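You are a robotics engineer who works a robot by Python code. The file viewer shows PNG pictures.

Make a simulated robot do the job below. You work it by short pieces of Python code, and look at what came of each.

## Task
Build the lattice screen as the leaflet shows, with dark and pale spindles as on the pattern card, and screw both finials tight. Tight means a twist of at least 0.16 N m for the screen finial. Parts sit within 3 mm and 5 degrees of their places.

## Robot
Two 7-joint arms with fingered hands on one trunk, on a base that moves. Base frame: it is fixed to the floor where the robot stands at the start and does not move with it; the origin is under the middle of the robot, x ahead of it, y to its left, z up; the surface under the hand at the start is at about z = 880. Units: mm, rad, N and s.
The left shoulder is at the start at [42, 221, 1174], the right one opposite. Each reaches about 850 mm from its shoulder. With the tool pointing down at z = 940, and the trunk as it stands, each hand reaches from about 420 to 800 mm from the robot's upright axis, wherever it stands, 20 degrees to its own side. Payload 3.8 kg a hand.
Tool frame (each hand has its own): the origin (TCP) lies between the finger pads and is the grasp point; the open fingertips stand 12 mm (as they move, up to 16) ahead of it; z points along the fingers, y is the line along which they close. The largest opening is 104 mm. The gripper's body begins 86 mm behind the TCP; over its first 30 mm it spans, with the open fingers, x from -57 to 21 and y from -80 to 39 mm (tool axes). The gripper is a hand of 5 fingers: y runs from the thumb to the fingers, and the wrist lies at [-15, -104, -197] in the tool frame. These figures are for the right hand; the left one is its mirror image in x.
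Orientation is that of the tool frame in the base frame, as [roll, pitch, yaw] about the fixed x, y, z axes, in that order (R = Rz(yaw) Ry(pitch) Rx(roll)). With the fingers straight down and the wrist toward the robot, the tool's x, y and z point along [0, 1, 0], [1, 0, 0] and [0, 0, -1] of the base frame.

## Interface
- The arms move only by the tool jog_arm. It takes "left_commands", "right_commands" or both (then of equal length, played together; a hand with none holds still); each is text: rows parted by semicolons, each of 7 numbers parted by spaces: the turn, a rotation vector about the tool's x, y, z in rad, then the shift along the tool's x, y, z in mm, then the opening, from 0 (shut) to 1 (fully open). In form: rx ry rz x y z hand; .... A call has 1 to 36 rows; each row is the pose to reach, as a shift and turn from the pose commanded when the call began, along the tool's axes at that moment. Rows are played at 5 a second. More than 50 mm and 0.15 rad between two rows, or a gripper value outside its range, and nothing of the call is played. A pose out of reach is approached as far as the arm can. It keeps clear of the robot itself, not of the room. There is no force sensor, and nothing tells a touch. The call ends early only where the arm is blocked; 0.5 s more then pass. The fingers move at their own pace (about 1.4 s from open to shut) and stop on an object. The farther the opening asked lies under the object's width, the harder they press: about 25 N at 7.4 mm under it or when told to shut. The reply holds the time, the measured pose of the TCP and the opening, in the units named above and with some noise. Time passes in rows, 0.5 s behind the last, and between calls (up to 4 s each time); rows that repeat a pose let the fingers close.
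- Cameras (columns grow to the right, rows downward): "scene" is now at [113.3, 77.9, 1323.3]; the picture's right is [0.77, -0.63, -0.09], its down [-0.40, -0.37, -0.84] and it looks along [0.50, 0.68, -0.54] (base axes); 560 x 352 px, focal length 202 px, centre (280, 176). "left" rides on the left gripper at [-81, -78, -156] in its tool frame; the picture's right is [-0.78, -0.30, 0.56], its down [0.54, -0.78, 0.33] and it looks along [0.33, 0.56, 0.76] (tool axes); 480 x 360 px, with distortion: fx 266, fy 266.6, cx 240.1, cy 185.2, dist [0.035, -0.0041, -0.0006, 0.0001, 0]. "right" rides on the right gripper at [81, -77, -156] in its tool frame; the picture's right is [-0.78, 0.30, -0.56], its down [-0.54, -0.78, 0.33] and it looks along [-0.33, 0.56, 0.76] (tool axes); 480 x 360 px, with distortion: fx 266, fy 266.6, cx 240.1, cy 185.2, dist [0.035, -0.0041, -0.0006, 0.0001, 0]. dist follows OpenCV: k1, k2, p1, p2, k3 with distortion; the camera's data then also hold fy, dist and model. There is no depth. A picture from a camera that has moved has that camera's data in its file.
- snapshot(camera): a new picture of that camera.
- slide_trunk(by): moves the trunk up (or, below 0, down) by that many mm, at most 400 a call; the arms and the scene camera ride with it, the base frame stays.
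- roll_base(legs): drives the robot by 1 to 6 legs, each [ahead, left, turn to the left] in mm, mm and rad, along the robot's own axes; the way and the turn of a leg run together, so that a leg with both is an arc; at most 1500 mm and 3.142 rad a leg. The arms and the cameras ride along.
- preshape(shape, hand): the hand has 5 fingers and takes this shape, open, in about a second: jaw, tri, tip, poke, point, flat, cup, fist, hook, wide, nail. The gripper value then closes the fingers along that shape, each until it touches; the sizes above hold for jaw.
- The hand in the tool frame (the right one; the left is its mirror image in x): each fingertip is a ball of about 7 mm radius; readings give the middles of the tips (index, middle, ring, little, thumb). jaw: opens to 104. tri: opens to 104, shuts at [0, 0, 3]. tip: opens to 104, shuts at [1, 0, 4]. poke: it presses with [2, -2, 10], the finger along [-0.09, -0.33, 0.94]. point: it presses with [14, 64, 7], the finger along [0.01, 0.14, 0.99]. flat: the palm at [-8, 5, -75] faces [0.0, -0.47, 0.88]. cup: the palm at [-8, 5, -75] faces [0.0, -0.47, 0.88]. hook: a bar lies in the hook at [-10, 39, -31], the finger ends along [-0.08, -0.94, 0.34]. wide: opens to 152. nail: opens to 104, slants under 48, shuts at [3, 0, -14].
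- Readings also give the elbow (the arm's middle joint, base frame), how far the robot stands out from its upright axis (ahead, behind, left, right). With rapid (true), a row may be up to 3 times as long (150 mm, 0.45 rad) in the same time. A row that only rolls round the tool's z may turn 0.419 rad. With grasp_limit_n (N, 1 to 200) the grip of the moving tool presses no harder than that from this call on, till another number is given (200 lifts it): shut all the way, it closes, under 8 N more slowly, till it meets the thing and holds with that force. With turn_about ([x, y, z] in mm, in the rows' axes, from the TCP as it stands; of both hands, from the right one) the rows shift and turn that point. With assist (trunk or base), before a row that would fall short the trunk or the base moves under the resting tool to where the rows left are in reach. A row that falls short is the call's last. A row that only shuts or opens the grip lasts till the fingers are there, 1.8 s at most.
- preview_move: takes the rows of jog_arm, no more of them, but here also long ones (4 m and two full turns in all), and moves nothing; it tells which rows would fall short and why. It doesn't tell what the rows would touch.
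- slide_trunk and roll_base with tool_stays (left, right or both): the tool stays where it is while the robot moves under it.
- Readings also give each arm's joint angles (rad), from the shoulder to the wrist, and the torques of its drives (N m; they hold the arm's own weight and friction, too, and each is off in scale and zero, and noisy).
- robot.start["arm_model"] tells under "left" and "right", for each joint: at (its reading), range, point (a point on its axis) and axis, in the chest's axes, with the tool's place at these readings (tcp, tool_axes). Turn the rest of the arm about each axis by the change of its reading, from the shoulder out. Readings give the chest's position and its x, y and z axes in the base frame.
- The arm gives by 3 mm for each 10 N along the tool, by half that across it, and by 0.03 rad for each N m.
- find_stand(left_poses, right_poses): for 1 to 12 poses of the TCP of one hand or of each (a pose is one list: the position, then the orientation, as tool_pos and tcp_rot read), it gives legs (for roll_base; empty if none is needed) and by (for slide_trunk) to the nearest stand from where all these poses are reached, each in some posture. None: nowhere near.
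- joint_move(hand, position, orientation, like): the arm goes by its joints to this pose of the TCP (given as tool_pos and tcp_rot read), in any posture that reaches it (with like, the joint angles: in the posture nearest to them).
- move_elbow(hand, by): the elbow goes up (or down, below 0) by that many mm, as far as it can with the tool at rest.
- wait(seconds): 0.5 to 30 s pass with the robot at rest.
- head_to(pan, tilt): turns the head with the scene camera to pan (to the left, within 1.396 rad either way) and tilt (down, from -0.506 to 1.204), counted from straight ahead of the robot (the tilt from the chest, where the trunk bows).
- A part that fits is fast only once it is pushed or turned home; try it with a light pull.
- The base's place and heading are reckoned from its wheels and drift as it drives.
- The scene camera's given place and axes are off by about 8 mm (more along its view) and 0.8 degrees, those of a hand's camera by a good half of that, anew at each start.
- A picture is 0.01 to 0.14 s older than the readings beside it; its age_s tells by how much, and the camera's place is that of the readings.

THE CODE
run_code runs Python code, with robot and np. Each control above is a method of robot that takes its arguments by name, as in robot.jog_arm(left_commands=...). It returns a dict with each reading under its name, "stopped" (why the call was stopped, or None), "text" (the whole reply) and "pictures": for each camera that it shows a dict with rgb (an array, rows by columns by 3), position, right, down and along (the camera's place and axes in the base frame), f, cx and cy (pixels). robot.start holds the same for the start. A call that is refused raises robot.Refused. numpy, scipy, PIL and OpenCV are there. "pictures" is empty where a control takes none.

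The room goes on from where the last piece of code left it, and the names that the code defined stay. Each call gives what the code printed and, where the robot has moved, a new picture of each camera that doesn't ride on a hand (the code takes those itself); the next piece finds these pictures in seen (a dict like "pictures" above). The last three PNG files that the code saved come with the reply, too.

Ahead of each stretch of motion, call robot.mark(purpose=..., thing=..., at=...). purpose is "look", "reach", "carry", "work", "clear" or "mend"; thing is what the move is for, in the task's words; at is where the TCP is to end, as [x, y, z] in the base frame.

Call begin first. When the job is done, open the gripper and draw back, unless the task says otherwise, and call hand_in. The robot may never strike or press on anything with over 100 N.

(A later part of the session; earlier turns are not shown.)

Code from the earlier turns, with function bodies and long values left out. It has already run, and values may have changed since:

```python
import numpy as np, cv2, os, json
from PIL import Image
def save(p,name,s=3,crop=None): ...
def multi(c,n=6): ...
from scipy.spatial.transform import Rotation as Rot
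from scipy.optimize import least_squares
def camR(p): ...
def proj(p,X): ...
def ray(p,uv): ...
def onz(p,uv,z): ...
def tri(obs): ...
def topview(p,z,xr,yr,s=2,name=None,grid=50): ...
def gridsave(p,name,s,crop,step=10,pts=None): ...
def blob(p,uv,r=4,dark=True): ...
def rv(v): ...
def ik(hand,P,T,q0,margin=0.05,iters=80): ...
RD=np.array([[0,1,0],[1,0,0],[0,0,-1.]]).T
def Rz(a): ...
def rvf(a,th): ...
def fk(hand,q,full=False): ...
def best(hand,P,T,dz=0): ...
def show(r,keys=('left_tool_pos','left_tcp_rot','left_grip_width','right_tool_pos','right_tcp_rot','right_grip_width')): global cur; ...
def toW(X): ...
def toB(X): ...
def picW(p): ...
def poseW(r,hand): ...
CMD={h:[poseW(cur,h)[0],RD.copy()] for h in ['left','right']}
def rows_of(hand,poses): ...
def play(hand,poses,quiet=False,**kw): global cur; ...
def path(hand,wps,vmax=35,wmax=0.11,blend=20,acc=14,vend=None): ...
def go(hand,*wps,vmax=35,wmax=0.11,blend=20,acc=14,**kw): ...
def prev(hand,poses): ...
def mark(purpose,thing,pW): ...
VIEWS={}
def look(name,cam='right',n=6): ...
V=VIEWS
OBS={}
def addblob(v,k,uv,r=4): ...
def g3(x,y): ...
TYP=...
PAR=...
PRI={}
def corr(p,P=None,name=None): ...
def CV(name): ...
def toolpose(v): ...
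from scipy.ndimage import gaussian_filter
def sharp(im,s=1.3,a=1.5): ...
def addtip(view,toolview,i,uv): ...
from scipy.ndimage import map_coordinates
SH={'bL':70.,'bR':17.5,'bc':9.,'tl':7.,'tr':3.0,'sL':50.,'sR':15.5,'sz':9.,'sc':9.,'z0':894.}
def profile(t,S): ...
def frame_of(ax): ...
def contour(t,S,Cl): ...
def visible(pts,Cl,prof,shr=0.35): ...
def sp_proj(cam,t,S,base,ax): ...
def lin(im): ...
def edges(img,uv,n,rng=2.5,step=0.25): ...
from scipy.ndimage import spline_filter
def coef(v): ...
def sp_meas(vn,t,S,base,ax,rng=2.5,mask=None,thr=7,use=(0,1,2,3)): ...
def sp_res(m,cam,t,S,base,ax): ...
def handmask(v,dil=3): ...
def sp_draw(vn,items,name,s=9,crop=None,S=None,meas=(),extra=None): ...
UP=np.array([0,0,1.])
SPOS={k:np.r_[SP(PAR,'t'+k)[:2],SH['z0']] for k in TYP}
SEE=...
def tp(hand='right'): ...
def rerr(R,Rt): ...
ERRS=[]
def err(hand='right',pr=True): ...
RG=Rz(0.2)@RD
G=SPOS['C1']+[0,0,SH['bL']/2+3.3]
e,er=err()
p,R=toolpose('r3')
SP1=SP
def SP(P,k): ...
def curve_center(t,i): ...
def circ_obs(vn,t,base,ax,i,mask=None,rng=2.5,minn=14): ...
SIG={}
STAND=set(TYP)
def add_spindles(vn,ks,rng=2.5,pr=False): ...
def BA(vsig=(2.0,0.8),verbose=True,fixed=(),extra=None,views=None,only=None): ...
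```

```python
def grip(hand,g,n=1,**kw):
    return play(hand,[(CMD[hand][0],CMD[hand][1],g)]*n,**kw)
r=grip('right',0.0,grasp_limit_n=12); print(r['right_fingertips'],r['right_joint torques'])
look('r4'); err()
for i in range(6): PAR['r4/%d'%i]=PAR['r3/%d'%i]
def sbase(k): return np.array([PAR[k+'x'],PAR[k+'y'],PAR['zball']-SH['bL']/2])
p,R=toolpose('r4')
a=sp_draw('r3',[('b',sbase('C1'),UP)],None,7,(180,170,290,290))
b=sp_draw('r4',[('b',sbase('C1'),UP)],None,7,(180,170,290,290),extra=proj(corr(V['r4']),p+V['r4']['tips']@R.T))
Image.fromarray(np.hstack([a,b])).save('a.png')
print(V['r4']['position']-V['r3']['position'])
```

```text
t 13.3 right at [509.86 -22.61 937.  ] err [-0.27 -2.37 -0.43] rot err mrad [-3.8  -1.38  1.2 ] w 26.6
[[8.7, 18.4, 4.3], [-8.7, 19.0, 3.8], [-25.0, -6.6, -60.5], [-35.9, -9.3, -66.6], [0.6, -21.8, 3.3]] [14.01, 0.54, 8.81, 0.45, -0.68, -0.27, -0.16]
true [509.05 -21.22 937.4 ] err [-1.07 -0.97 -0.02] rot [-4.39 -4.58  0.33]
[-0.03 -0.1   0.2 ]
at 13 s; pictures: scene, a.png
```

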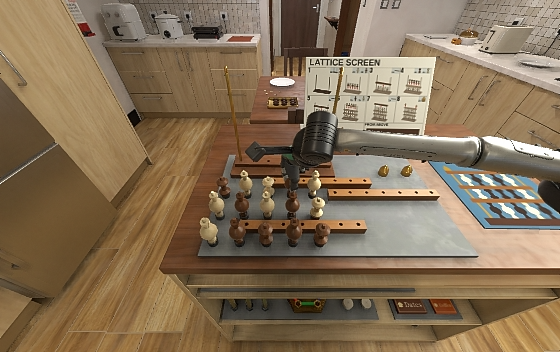

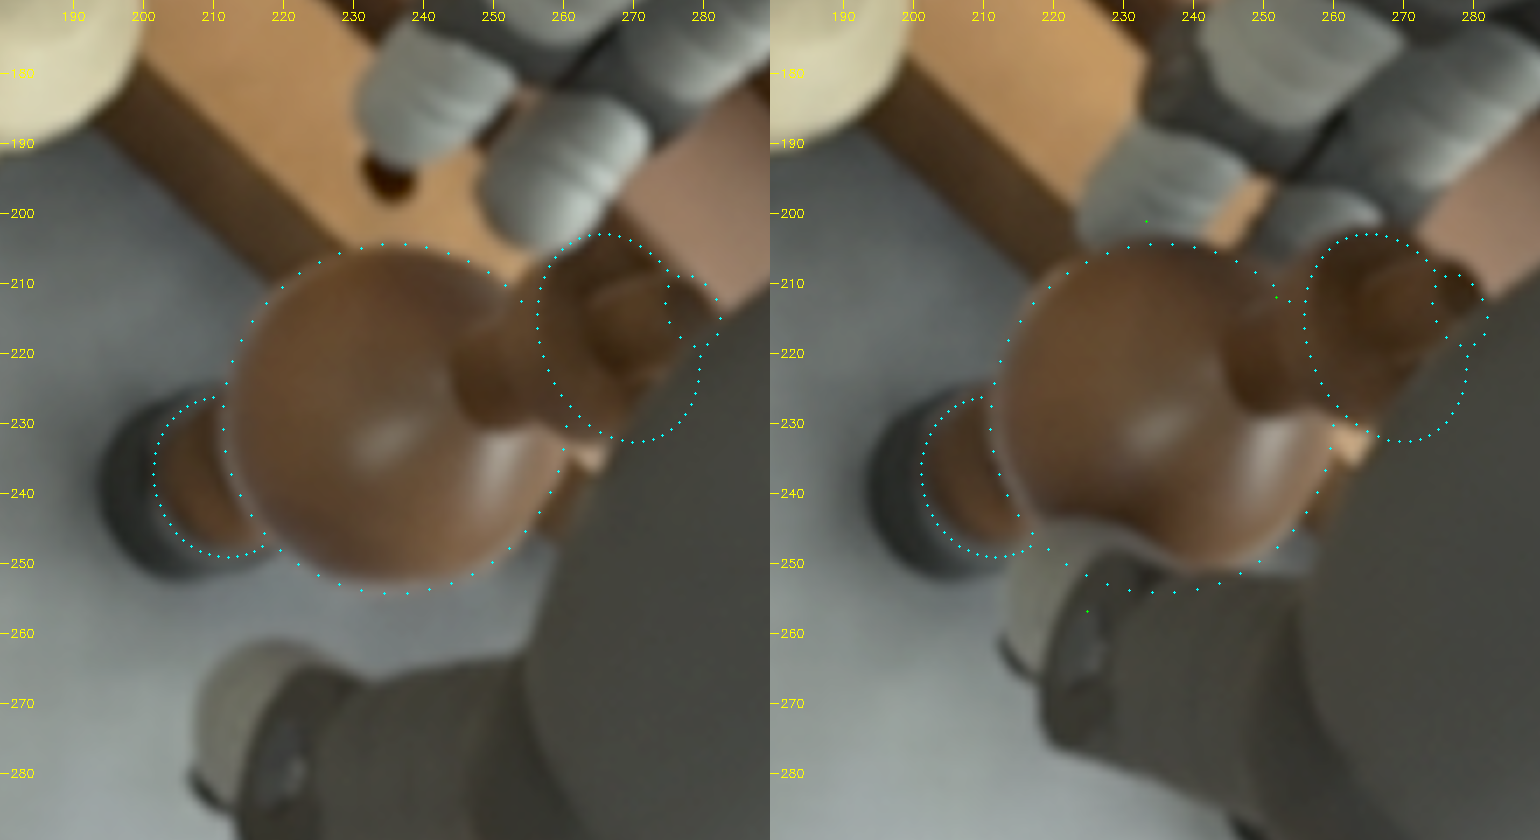

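```python
def hole(i,z=None):
    h=SP(PAR,'H%d'%i).copy()
    if z is not None: h[2]=z
    return h
mark('carry','dark spindle',hole(1)+[0,0,38])
p0=CMD['right'][0].copy()
play('right',[(p0+[0,0,z],RG,0) for z in (3,9,18,32,44,50)])
look('r5'); err(); print(cur['right_fingertips'])
def in_cam(vn,X): c=CV(vn); return (X-c['position'])@camR(c)
def from_cam(vn,Xc): c=CV(vn); return c['position']+Xc@camR(c).T
bc=in_cam('r3',sbase('C1')); ax=UP@camR(CV('r3'))
b5=from_cam('r5',bc); a5=camR(CV('r5'))@ax
a=sp_draw('r4',[('b',sbase('C1'),UP)],None,7,(180,170,290,290))
b=sp_draw('r5',[('b',b5,a5)],None,7,(180,170,290,290))
Image.fromarray(np.hstack([a,b])).save('a.png')
gridsave(V['r5'],'b.png',3,(0,0,480,360),20)
```

```text
t 14.9 right at [507.84 -22.78 987.7 ] err [-2.29 -2.53  0.27] rot err mrad [-3.4  -3.34  1.21] w 26.2
true [508.34 -19.98 985.22] err [-1.78  0.26 -2.2 ] rot [-4.06 -3.94  0.12]
[[8.7, 18.4, 4.3], [-8.7, 19.0, 3.8], [-25.2, -5.2, -65.0], [-36.2, -6.3, -69.5], [0.6, -21.8, 3.3]]
at 15 s; pictures: scene, a.png, b.png
```

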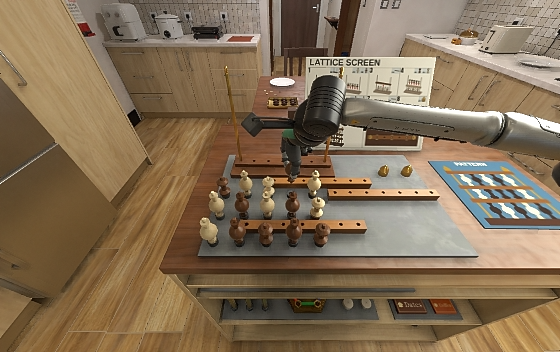

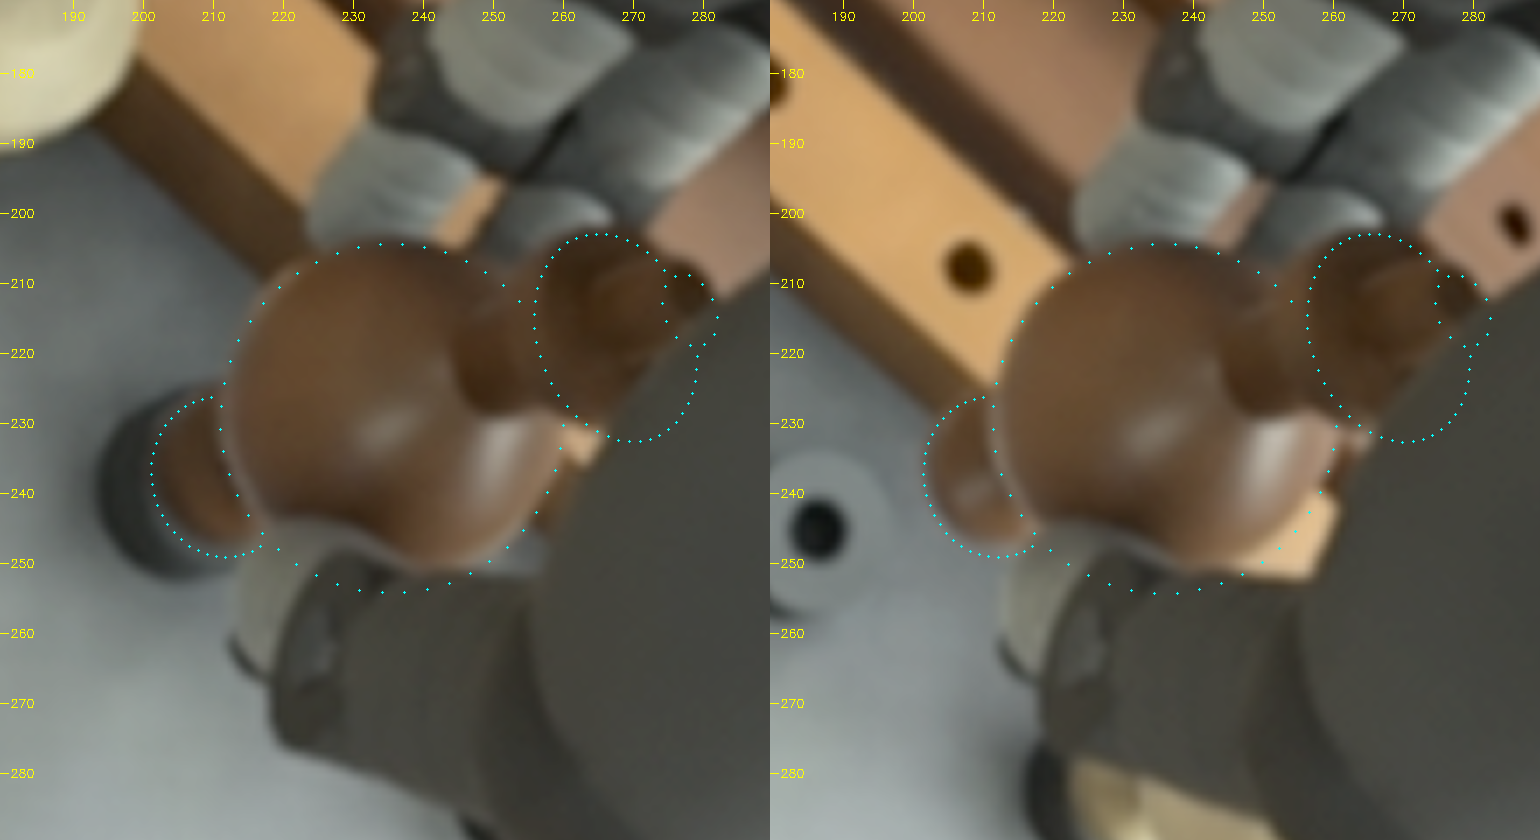

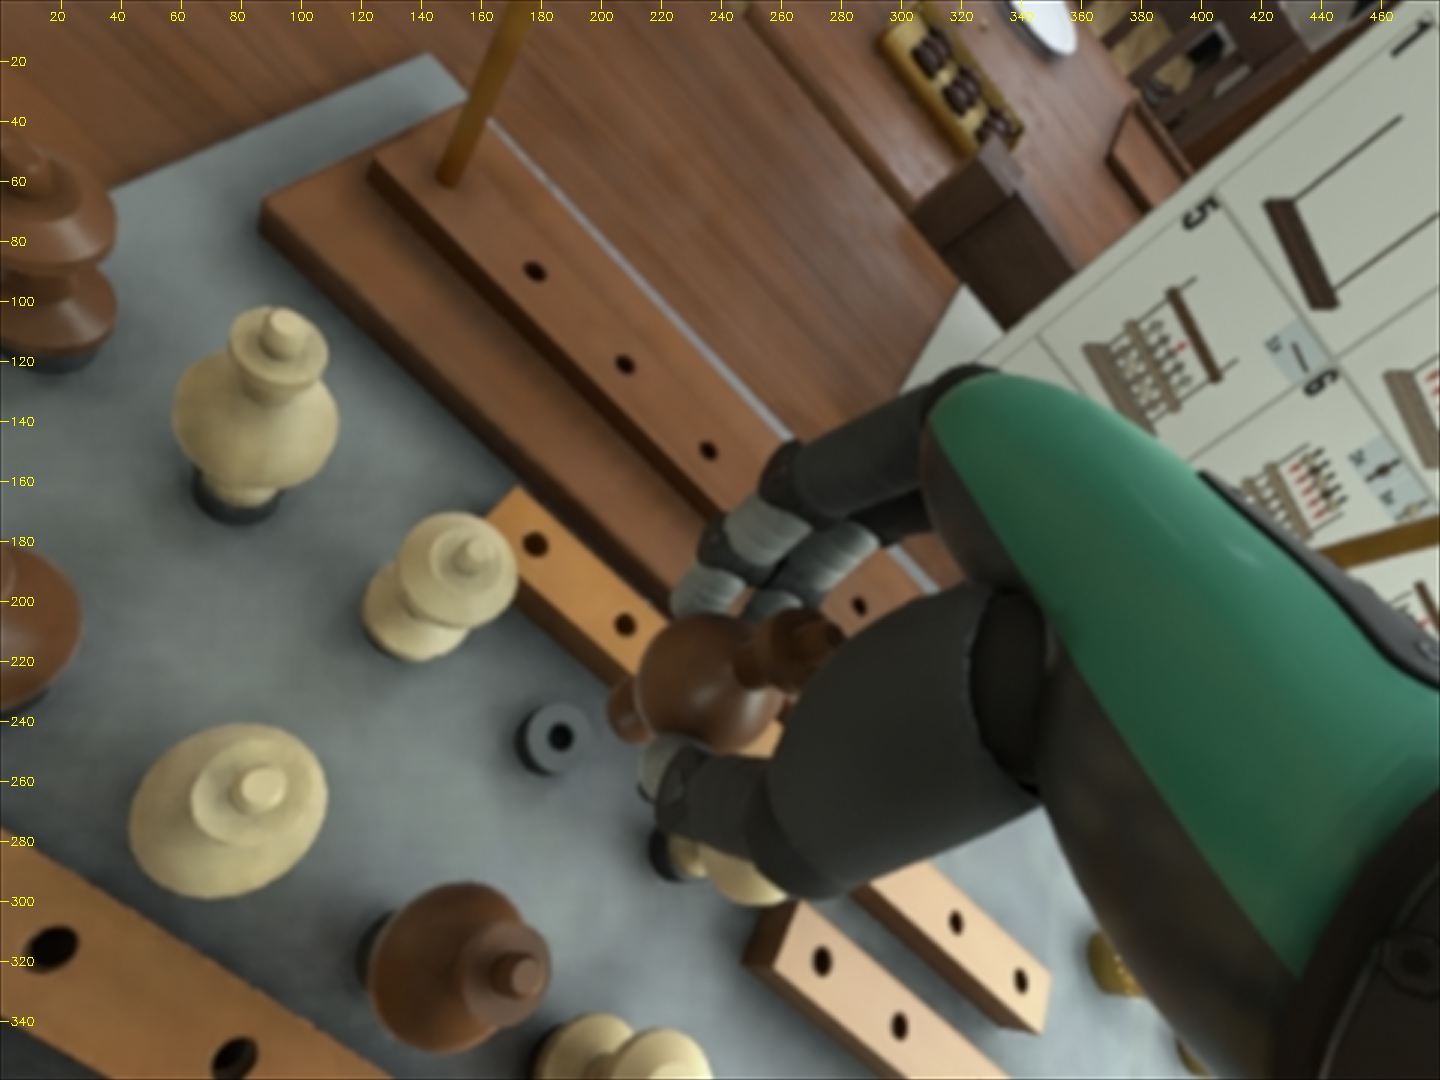

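```python
SP2=SP
PAR['zh']=PAR['zball']-SH['bL']/2
def SP(P,k):
    if k[0]=='h': return np.array([P[k[1:]+'x'],P[k[1:]+'y'],P['zh']])
    return SP2(P,k)
def hole_obs(vn,X,rad=4.0,search=4.0,cam=None):
    cam=cam or CV(vn); im=V[vn]['rgb'].astype(float).mean(2); H,W_=im.shape
    if (X-cam['position'])@cam['along']<50: return None
    c=proj(cam,X)
    if not(12<c[0]<W_-12 and 12<c[1]<H-12): return None
    A=np.stack([proj(cam,X+[1,0,0])-c,proj(cam,X+[0,1,0])-c],1); Ai=np.linalg.inv(A); sc=np.linalg.svd(A)[1]
    pad=2.0/sc.min(); r=int(np.ceil((rad+pad)*sc.max()+search+3)); x0,y0=int(round(c[0])),int(round(c[1]))
    ys=np.arange(max(0,y0-r),min(H,y0+r+1)); xs=np.arange(max(0,x0-r),min(W_,x0+r+1)); yy,xx=np.meshgrid(ys,xs,indexing='ij'); w=im[yy,xx]
    def rr(u): return np.hypot(*(np.tensordot(Ai,np.stack([xx-u[0],yy-u[1]]),1)))
    bestv=None
    for du in np.arange(-search,search+.1,1):
        for dv in np.arange(-search,search+.1,1):
            q=rr(c+[du,dv]); s_=np.percentile(w[(q>rad+pad*0.6)&(q<rad+pad*1.3)],25)-w[q<rad*0.8].mean() if (q<rad*0.8).any() else -1
            if bestv is None or s_>bestv[0]: bestv=(s_,c+[du,dv])
    u=bestv[1]
    for it in range(4):
        q=rr(u); ring=(q>rad+pad*0.8)&(q<rad+pad*1.4); G_=np.c_[np.ones(ring.sum()),xx[ring]-u[0],yy[ring]-u[1]]
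        co=np.linalg.lstsq(G_,w[ring],rcond=None)[0]; bg=co[0]+co[1]*(xx-u[0])+co[2]*(yy-u[1]); rs=np.std(w[ring]-bg[ring])
        if not (q<rad).any(): return None
        lo=w[q<rad].min(); con=co[0]-lo
        if con<18: return None
        t=np.clip(((bg-w)/np.maximum(bg-lo,5)-0.2)/0.5,0,1)*(q<rad+pad*0.9)
        if t.sum()<1: return None
        u=np.array([(t*xx).sum(),(t*yy).sum()])/t.sum()
    rmm=np.sqrt(t.sum()/np.pi/abs(np.linalg.det(A)))
    if rs>0.09*con+1 or not(rad*0.7<rmm<rad*1.35): return None
    return u,rmm,con
MARKS=set(['H%d'%i for i in range(1,6)]+['R%d_%d'%(r,i) for r in (1,2,3) for i in range(7)])
def add_holes(vn,ks=None,search=4,pr=False):
    out=[]
    for k in sorted(ks or MARKS):
        o=hole_obs(vn,SP(PAR,k),4.0,search)
        if o is not None:
            OBS[(vn,k)]=o[0]; out.append(k)
            if pr: print(vn,k,o[0]-proj(CV(vn),SP(PAR,k)),'r %.2f con %.0f'%o[1:])
    return out
for v in ['r0','r1','r2','r3']:
    for k in [k for k in OBS if k[0]==v and k[1][0] in 'HR']: del OBS[k]
    add_holes(v,search=1,pr=v=='r3')
STAND.discard('C1'); MARKS.add('hC1')
add_holes('r4',MARKS-{'hC1'},2); add_holes('r5',pr=True)
add_spindles('r4',['C3','C2','B2','B1'],1.8)
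BA(views=['r5'],only=[]); add_spindles('r5',['C3','C2','B2','B1'],1.8)
D,sd=BA()
```

```text
r3 H1 [-0.02 -0.08] r 3.91 con 72
r3 H2 [-0.06 -0.07] r 3.96 con 77
r3 H3 [-0.02 -0.08] r 3.88 con 79
r3 R1_1 [-0.2   0.73] r 3.59 con 82
r3 R1_5 [-0.05 -0.04] r 3.93 con 194
r3 R2_0 [0.02 0.05] r 4.35 con 176
r5 H1 [-0.82 -0.09] r 3.94 con 77
r5 H2 [-0.81 -0.19] r 3.91 con 79
r5 H3 [-0.86 -0.28] r 3.89 con 81
r5 H5 [-0.99 -0.55] r 3.74 con 86
r5 R1_0 [-0.75 -0.46] r 4.30 con 101
r5 R1_1 [-0.84 -0.5 ] r 4.03 con 110
r5 R1_5 [-1.06 -0.71] r 3.84 con 190
r5 R1_6 [-0.95 -0.66] r 4.04 con 196
r5 R2_0 [-0.98 -0.79] r 4.30 con 173
r5 R2_1 [-1.06 -0.89] r 3.97 con 182
r5 R3_1 [-0.   -1.11] r 4.12 con 86
r5 hC1 [-0.59 -0.77] r 4.27 con 85
cost 8.4 n 30

r5 n 12 rms 0.10 [-0.15 -0.58 -0.63 -0.49 -0.56  0.95] {}
cost 91.9 n 531
sx=624.10(1.24)  sy=1.51(0.92)  syaw=-11.52(5.22)  sz=916.72(1.25)  p=43.99(0.03)  e=40.02(0.04)  rz=906.65(1.25)  R1x=550.18(1.28)  R1y=-102.16(0.82)  R1a=8.10(5.15)  R2x=505.98(1.72)  R2y=-265.64(0.85)  R2a=8.33(5.20)  R3x=404.51(1.22)  R3y=-44.06(1.06)  R3a=8.00(5.13)  mright0=-15.45(3.06)  mright1=4.72(2.05)  mright2=-0.57(4.03)  mright3=-0.81(0.98)  mright4=3.07(1.12)  mright5=3.53(1.59)  mscene0=-8.76(2.13)  mscene1=-6.92(4.00)  mscene2=-4.94(3.69)  mscene3=-3.55(2.27)  mscene4=5.64(1.29)  mscene5=-2.03(1.63)  fox=-0.08(0.69)  foy=0.04(0.68)  foz=-0.12(0.69)  zball=933.39(1.25)  zcol=968.21(1.25)  zs1=942.79(1.28)  zs0=906.88(1.33)  zh=898.73(1.34)
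r0 n 33 rms 0.23 [-0.49 -1.02 -1.34 -0.53 -0.15 -0.38] {'cA22': array([0.87, 0.11]), 'cC42': array([ 0.68, -1.02])}
r1 n 30 rms 0.22 [-1.59  0.3   1.06  0.53 -0.45  0.36] {'cC40': array([0.  , 0.76]), 'cC42': array([-0.22, -1.15])}
r2 n 22 rms 0.21 [-0.14 -0.86  0.78 -0.48 -0.01  1.11] {'cC10': array([0.67, 0.72])}
r3 n 15 rms 0.20 [ 0.55  1.27 -0.41  0.45  0.71 -1.13] {}
r4 n 13 rms 0.14 [ 0.71  1.16 -0.36  0.39  0.65 -1.17] {}
r5 n 20 rms 0.11 [ 0.15 -0.3  -0.2  -0.44 -0.74  0.99] {}
s0 n 38 rms 0.15 [ 0.17  0.08  0.22 -0.05 -0.03  0.12] {'fr0_1': array([ 0.1 , -0.71])}
s1 n 20 rms 0.09 [-0.14  0.05  0.03  0.04  0.04 -0.16] {}
s2 n 36 rms 0.20 [-0.01  0.04 -0.08 -0.04  0.03  0.01] {'fr2_0': array([0.33, 1.16])}
at 15 s; pictures: none, as the robot has not moved
```

```python
def hp(v):
    if 'hp' not in v:
        f=np.log(v['rgb'].astype(float)+12); f=gaussian_filter(f,(0.6,0.6,0))-gaussian_filter(f,(2.5,2.5,0))
        v['hp']=np.stack([spline_filter(f[...,c],3,mode='nearest') for c in range(3)],-1)
    return v['hp']
def samp(C,uv): return np.stack([map_coordinates(C[...,c],[uv[:,1],uv[:,0]],order=3,prefilter=False,mode='nearest') for c in range(3)],-1)
def shift2(va,vb,c,rad,excl=None):
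    yy,xx=np.mgrid[-rad:rad+1,-rad:rad+1]; m=xx**2+yy**2<=rad*rad; uv=np.c_[xx[m],yy[m]]+c
    if excl is not None: uv=uv[~excl[uv[:,1].round().astype(int),uv[:,0].round().astype(int)]]
    a=samp(hp(V[va]),uv); B=hp(V[vb])
    cand=[(np.abs(samp(B,uv+[du,dv])-a).mean(),du,dv) for du in range(-4,5) for dv in range(-4,5)]
    s=least_squares(lambda x:(samp(B,uv+x[:2])*x[2]-a).ravel(),[min(cand)[1],min(cand)[2],1.],loss='cauchy',f_scale=0.015)
    return s.x[:2]
def axis_pt(vn,base,ax,z): return proj(CV(vn),base+ax*z)
b=np.r_[sbase('C1')[:2],PAR['zh']]
for nm,z,rad in [('collar0',0,8),('ball',35,14),('neck',56,9),('tenon',74,9)]:
    c=axis_pt('r3',b,UP,z)+([-4,0] if z==0 else [0,0]); s1=shift2('r3','r4',c,rad); s2=shift2('r4','r5',c+s1,rad)
    X=onz(CV('r4'),axis_pt('r3',b,UP,z)+s1,b[2]+z)
    print(nm,c,s1,s2,'moved',X-(b+UP*z),'lean mrad',(X-(b+UP*z))[:2]/max(z,1)*1000)
def fit_inhand(vn,t,base,ax,zfix,use=(0,1,2,3),mask=None,rng=2.0,sb=0.25):
    # unknowns: shoulder centre (prior at base), lean
    x=np.zeros(5); F=frame_of(ax); cam=CV(vn)
    def pose(x): return base+x[:3],F@np.array([x[3]/50,x[4]/50,1])/np.linalg.norm([x[3]/50,x[4]/50,1])
    for it in range(3):
        m=sp_meas(vn,t,SH,*pose(x),rng=rng if it==0 else 1.5,mask=mask,use=use)
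        s=least_squares(lambda x:np.r_[sp_res(m,cam,t,SH,*pose(x))*m['w']/0.6,x[:2]/sb,x[2]/zfix],x,loss='cauchy',f_scale=0.7); x=s.x
    return pose(x),m
(b4,a4),m=fit_inhand('r4','b',b,UP,0.15,mask=handmask(V['r4']))
print(b4-b,a4*1000)
(b3,a3),m3=fit_inhand('r3','b',b,UP,0.15,mask=handmask(V['r3']))
print(b3-b,a3*1000)
Image.fromarray(np.hstack([sp_draw('r3',[('b',b3,a3)],None,7,(180,170,290,290),meas=[m3]),sp_draw('r4',[('b',b4,a4)],None,7,(180,170,290,290),meas=[m])])).save('a.png')
```

```text
collar0 [207.97 237.43] [ 0.03 -1.3 ] [-0.12  0.21] moved [0.97 0.33 0.  ] lean mrad [967.4  327.35]
ball [236.15 228.87] [ 0.31 -1.74] [-0.25  0.36] moved [1.32 0.21 0.  ] lean mrad [37.76  5.9 ]
neck [254.26 222.48] [ 0.35 -1.99] [-0.47  0.23] moved [1.44 0.18 0.  ] lean mrad [25.65  3.19]
tenon [272.72 215.98] [ 0.28 -2.19] [-0.48  0.46] moved [1.47 0.2  0.  ] lean mrad [19.87  2.64]
[0.56 1.11 0.02] [  3.76 -13.74 999.9 ]
[ 0.15  0.02 -0.01] [ 14.54  -4.9  999.88]
at 15 s; pictures: a.png
```

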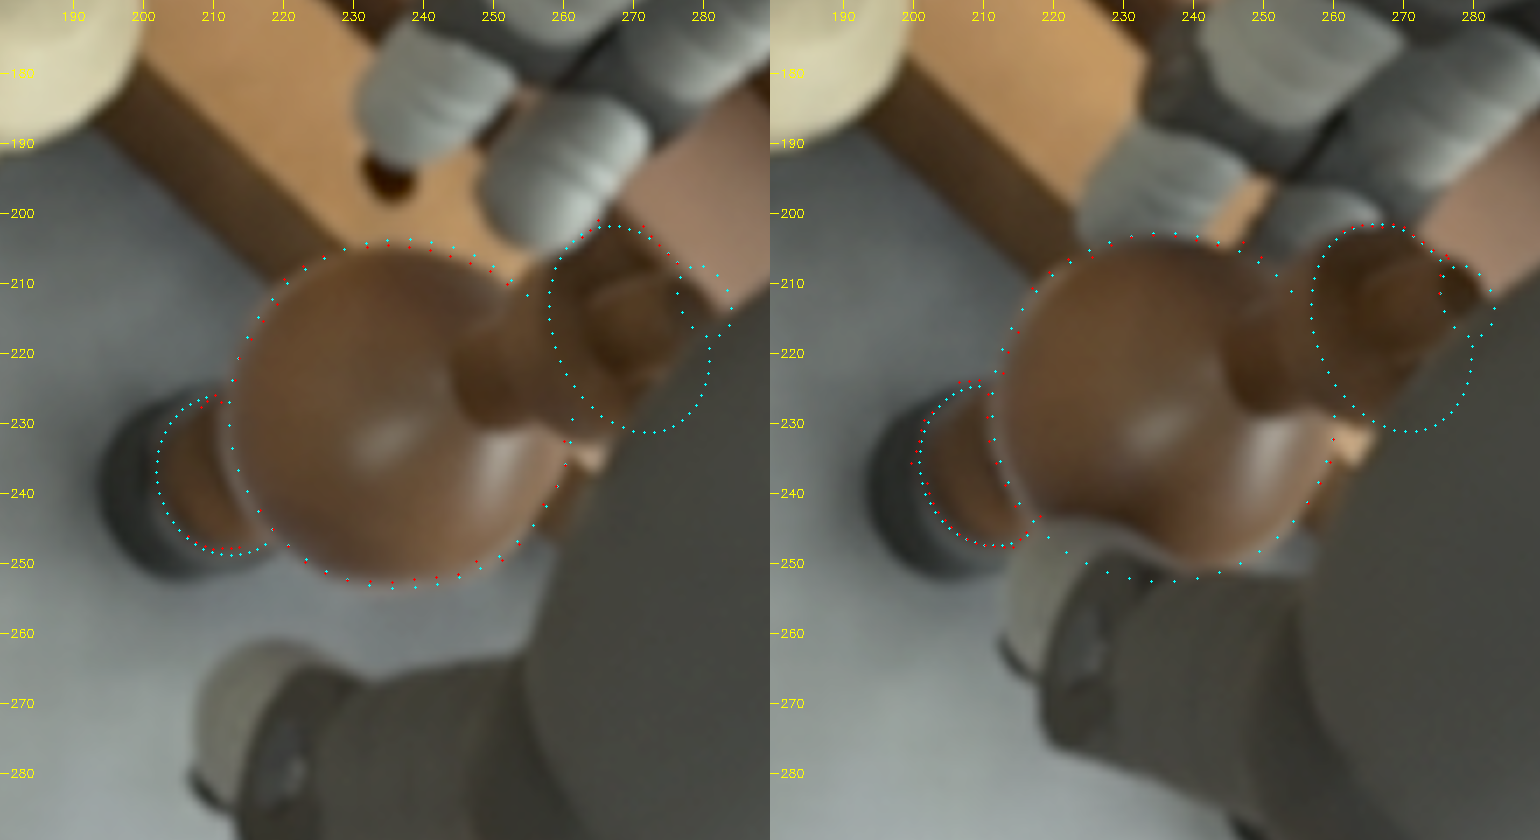

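```python
PATCH={'b':[(0,8,(-4,0)),(35,14,(0,0)),(56,9,(0,0)),(74,9,(0,0))]}
def inhand(vA,k,vB,pr=True,wts=None,b=None):
    t=TYP[k][0]; b=np.array([PAR[k+'x'],PAR[k+'y'],PAR['zball']-SH['bL']/2]) if b is None else b
    cam=CV(vA); Z=[];Dp=[]
    for z,rad,o in PATCH[t]:
        c=proj(cam,b+UP*z); s=shift2(vA,vB,c+o,rad); Z.append(z); Dp.append((onz(cam,c+s,b[2]+z)-(b+UP*z))[:2])
    Z=np.array(Z);Dp=np.array(Dp); w=np.array(wts if wts is not None else np.ones(len(Z)))
    co=np.linalg.lstsq(np.c_[np.ones(len(Z)),Z]*w[:,None],Dp*w[:,None],rcond=None)[0]
    if pr: print('shifts mm',Dp.tolist().__repr__() if 0 else Dp.round(2).tolist(),'-> foot',co[0],'lean mrad',co[1]*1000)
    base=b+np.r_[co[0],0]; ax=np.r_[co[1],1]; ax/=np.linalg.norm(ax)
    return in_cam(vA,base),ax@camR(cam)
def held(vn,H): return from_cam(vn,H[0]),camR(CV(vn))@H[1]
def aim(vn,H,target,hand='right',yaw=0.0,upright=True):
    """command pose that brings the held thing's foot to target, upright"""
    b,ax=held(vn,H); dR=rv(np.cross(ax,UP)) if upright else np.eye(3); dR=Rz(yaw)@dR
    p,R=CMD[hand]; return target+dR@(p-b),dR@R
HELD=inhand('r3','C1','r5'); print(held('r5',HELD))
pT,RT=aim('r5',HELD,hole(1)+[0,0,13]); print(pT,rerr(RT,RG)*1000)
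ps=path('right',[([545,5,1003],RT),(pT+[-4,-4,34],RT),(pT,RT)],vmax=32,acc=11)
print(prev('right',ps))
```

```text
shifts mm [[0.19, 0.23], [0.82, 0.49], [0.95, 0.61], [0.94, 0.64]] -> foot [0.3  0.25] lean mrad [10.43  5.8 ]
(array([507.67, -20.5 , 948.6 ]), array([0.01, 0.01, 1.  ]))
[627.21  89.51 968.57] [ 6.08 -9.11 -0.  ]
every row is in reach
right fingertips at the last pose, as now bent (base frame): [[463.0, 707.0, 965.0], [471.0, 691.0, 965.0], [457.0, 665.0, 1034.0], [461.0, 654.0, 1039.0], [430.0, 681.0, 966.0]]
at 15 s; pictures: scene
```

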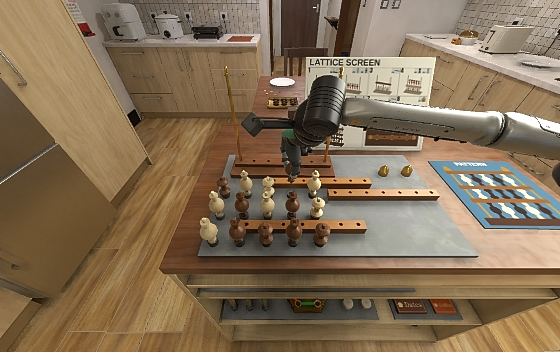

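```python
def inhand2(vA,vG,vB,k,pr=True):
    t=TYP[k][0]; b=np.array([PAR[k+'x'],PAR[k+'y'],PAR['zball']-SH['bL']/2]); cam=CV(vA); Z=[];D1=[];D2=[]
    for z,rad,o in PATCH[t]:
        c=proj(cam,b+UP*z); s=shift2(vA,vG,c+o,rad); s2=shift2(vG,vB,c+o+s,rad) if vB!=vG else np.zeros(2)
        Z.append(z); X=onz(cam,c+s,b[2]+z); D1.append((X-(b+UP*z))[:2]); D2.append((onz(cam,c+s+s2,b[2]+z)-X)[:2])
    Z=np.array(Z);D1=np.array(D1);D2=np.array(D2); A=np.c_[np.ones(len(Z)),Z]
    co=np.linalg.lstsq(A,D1,rcond=None)[0]; co[0]+=np.median(D2,0)
    if pr: print('grip',D1.round(2).tolist(),'since',D2.round(2).tolist(),'-> foot',co[0],'lean mrad',co[1]*1000)
    base=b+np.r_[co[0],0]; ax=np.r_[co[1],1]; ax/=np.linalg.norm(ax)
    return in_cam(vA,base),ax@camR(cam)
HELD=inhand2('r3','r4','r5','C1')
pT,RT=aim('r5',HELD,hole(1)+[0,0,13.5])
go('right',([545,5,1003],RT),(pT+[-4,-4,34],RT),(pT,RT),vmax=32,acc=11); err()
look('r6'); add_holes('r6',pr=True); BA(views=['r6'],only=[])
HELD=inhand2('r3','r4','r6','C1'); b,ax=held('r6',HELD); print('foot-hole',b-hole(1),'lean',ax[:2]*1000)
def ring(X,r=4,n=16): a=np.linspace(0,2*np.pi,n,endpoint=False); return X+np.c_[r*np.cos(a),r*np.sin(a),0*a]
sp_draw('r6',[('b',b,ax)],'a.png',8,(150,150,310,310),extra=proj(CV('r6'),np.vstack([ring(hole(1)),ring(hole(2))])))
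gridsave(V['r6'],'b.png',3,(0,0,480,360),20)
look('s6','scene'); sp_draw('s6',[('b',b,ax)],'c.png',12,(215,110,300,185),extra=proj(CV('s6'),ring(hole(1))))
```

```text
grip [[0.8, 0.51], [1.2, 0.46], [1.3, 0.45], [1.31, 0.53]] since [[-0.2, 0.01], [-0.37, 0.04], [-0.38, 0.21], [-0.5, 0.16]] -> foot [0.49 0.59] lean mrad [ 7.09 -0.07]
t 17.1 right at [626.34  88.46 968.8 ] err [-0.81 -0.94 -0.26] rot err mrad [ 1.1  -0.7   1.21] w 26.1
true [626.3   89.12 967.61] err [-0.84 -0.28 -1.45] rot [ 2.67 -1.78  0.18]
r6 H4 [-0.49 -0.36] r 3.97 con 159
cost 0.1 n 8

r6 n 1 rms 0.00 [-0.55 -0.04 -0.21 -0.06 -0.24  0.2 ] {}
grip [[0.8, 0.51], [1.2, 0.46], [1.3, 0.45], [1.31, 0.53]] since [[1.14, 1.08], [-0.48, -0.16], [-0.31, 0.18], [-0.44, 0.38]] -> foot [0.49 0.77] lean mrad [ 7.09 -0.07]
foot-hole [ 1.18  0.25 13.5 ] lean [ 2.42 -6.02]
at 17 s; pictures: scene, a.png, b.png, c.png
```

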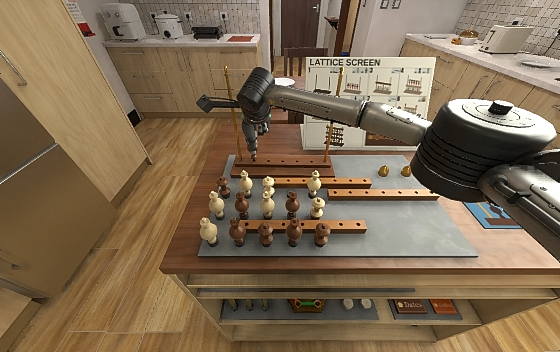

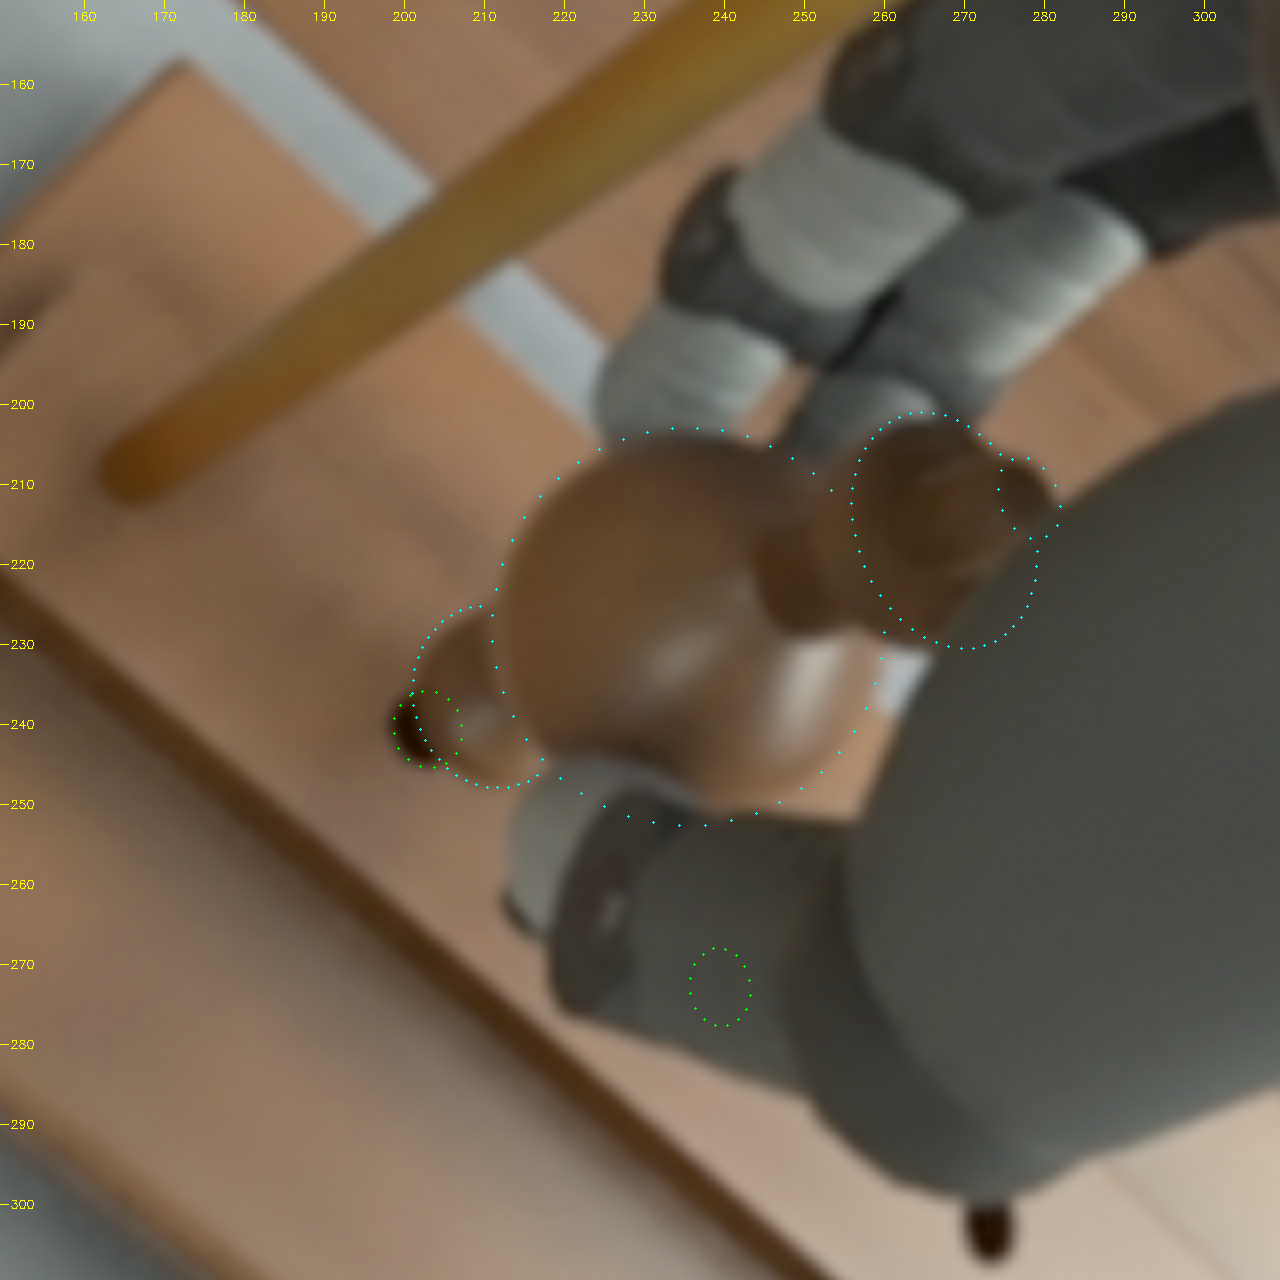

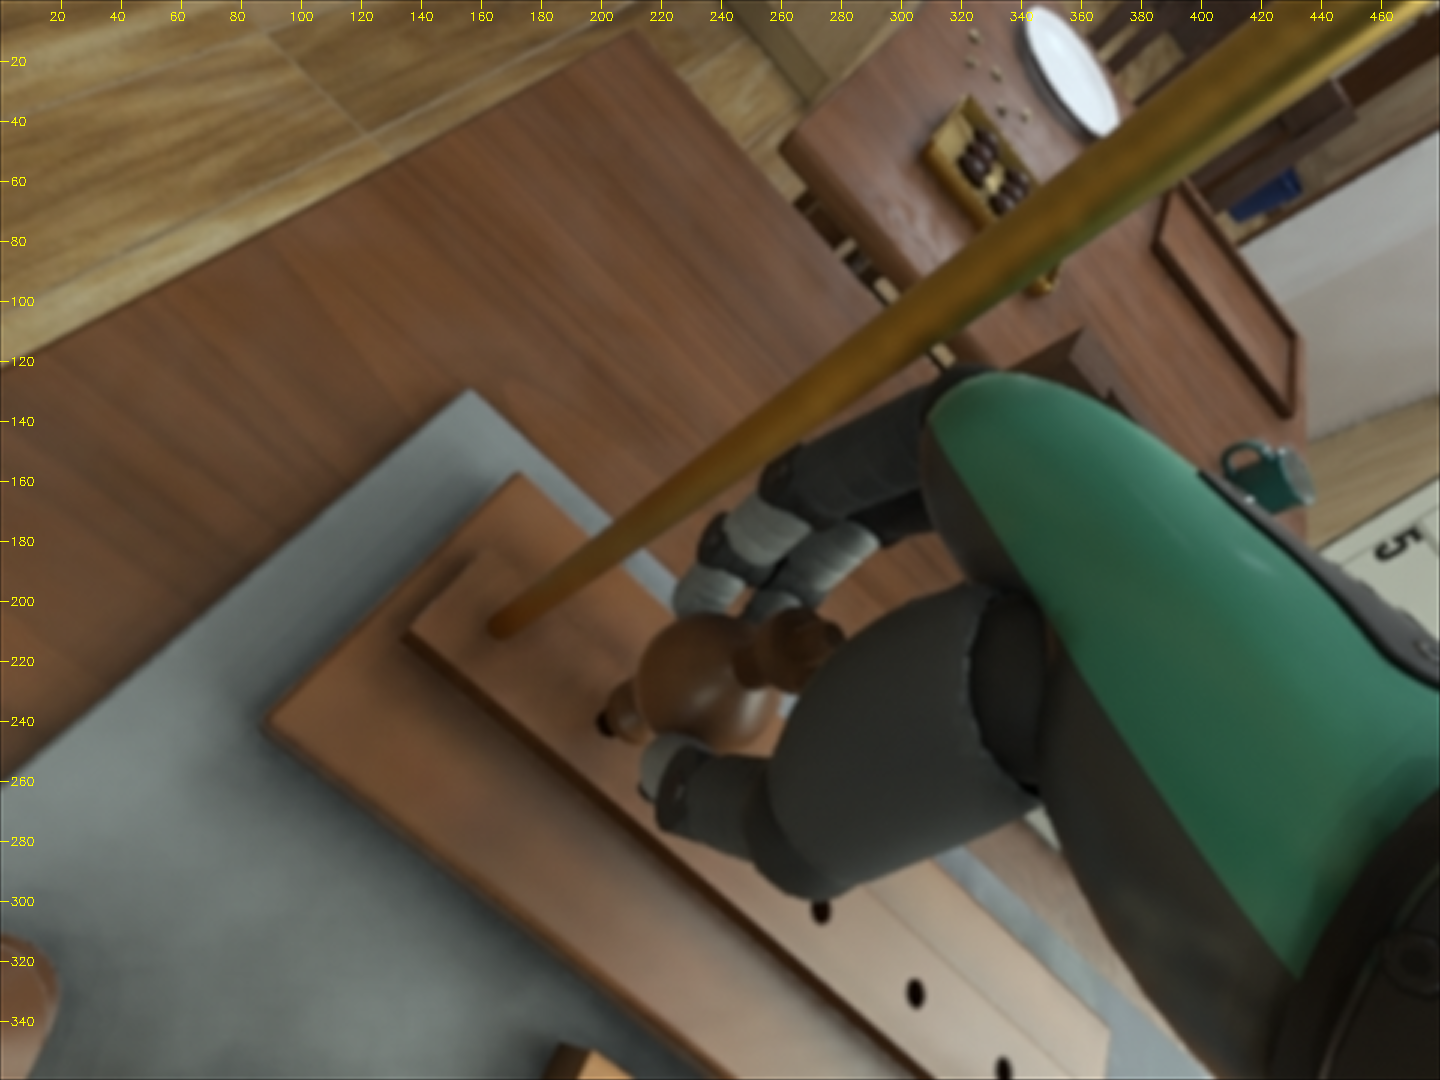

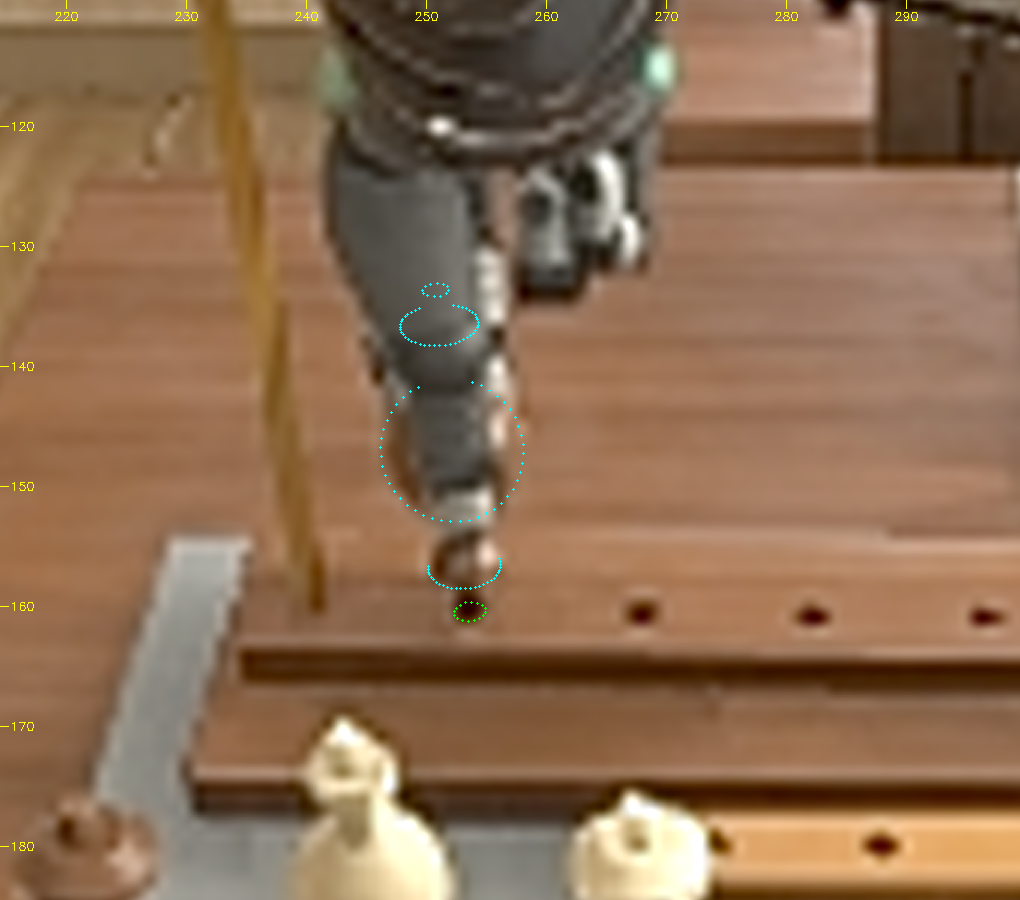

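```python
p0,R0=CMD['right'][0].copy(),CMD['right'][1].copy(); d=np.array([-0.8,-0.1,0])
play('right',[(p0+d+[0,0,-z],R0,0) for z in (2,5,8.5,12,14.5,15)]); err(); print(cur['right_fingertips'],cur['right_joint torques'])
look('r7'); add_holes('r7',pr=True); BA(views=['r7'],only=[])
HELD=inhand2('r3','r4','r7','C1'); b,ax=held('r7',HELD); print('foot-hole',b-hole(1),'lean',ax[:2]*1000)
a=sp_draw('r6',[('b',*held('r6',HELD))],None,7,(180,170,290,290))
Image.fromarray(np.hstack([a,sp_draw('r7',[('b',hole(1),UP)],None,7,(180,170,290,290))])).save('a.png')
look('s7','scene'); sp_draw('s7',[('b',hole(1),UP)],'c.png',12,(215,110,300,185))
```

```text
t 18.6 right at [625.03  88.62 955.4 ] err [-1.31 -0.68  1.34] rot err mrad [ 2.48 -2.46  2.21] w 25.9
true [626.03  88.96 954.55] err [-0.32 -0.34  0.5 ] rot [ 3.22 -1.54  1.13]
[[7.8, 18.4, 4.4], [-8.7, 18.0, 4.4], [-25.2, -5.2, -65.0], [-36.2, -6.3, -69.5], [0.6, -21.8, 3.3]] [14.79, 0.11, 5.76, 0.3, -0.34, -0.26, -0.11]
r7 H4 [ 0.6  -0.65] r 4.01 con 156
cost 0.3 n 8

r7 n 1 rms 0.01 [ 0.38  0.66 -0.48 -0.44  0.06 -0.27] {}
grip [[0.8, 0.51], [1.2, 0.46], [1.3, 0.45], [1.31, 0.53]] since [[2.56, 3.33], [-0.43, -0.4], [-0.34, 0.1], [-0.28, 0.25]] -> foot [0.55 0.66] lean mrad [ 7.09 -0.07]
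foot-hole [ 0.44  0.46 -0.15] lean [ 3.35 -7.51]
at 19 s; pictures: scene, a.png, c.png
```

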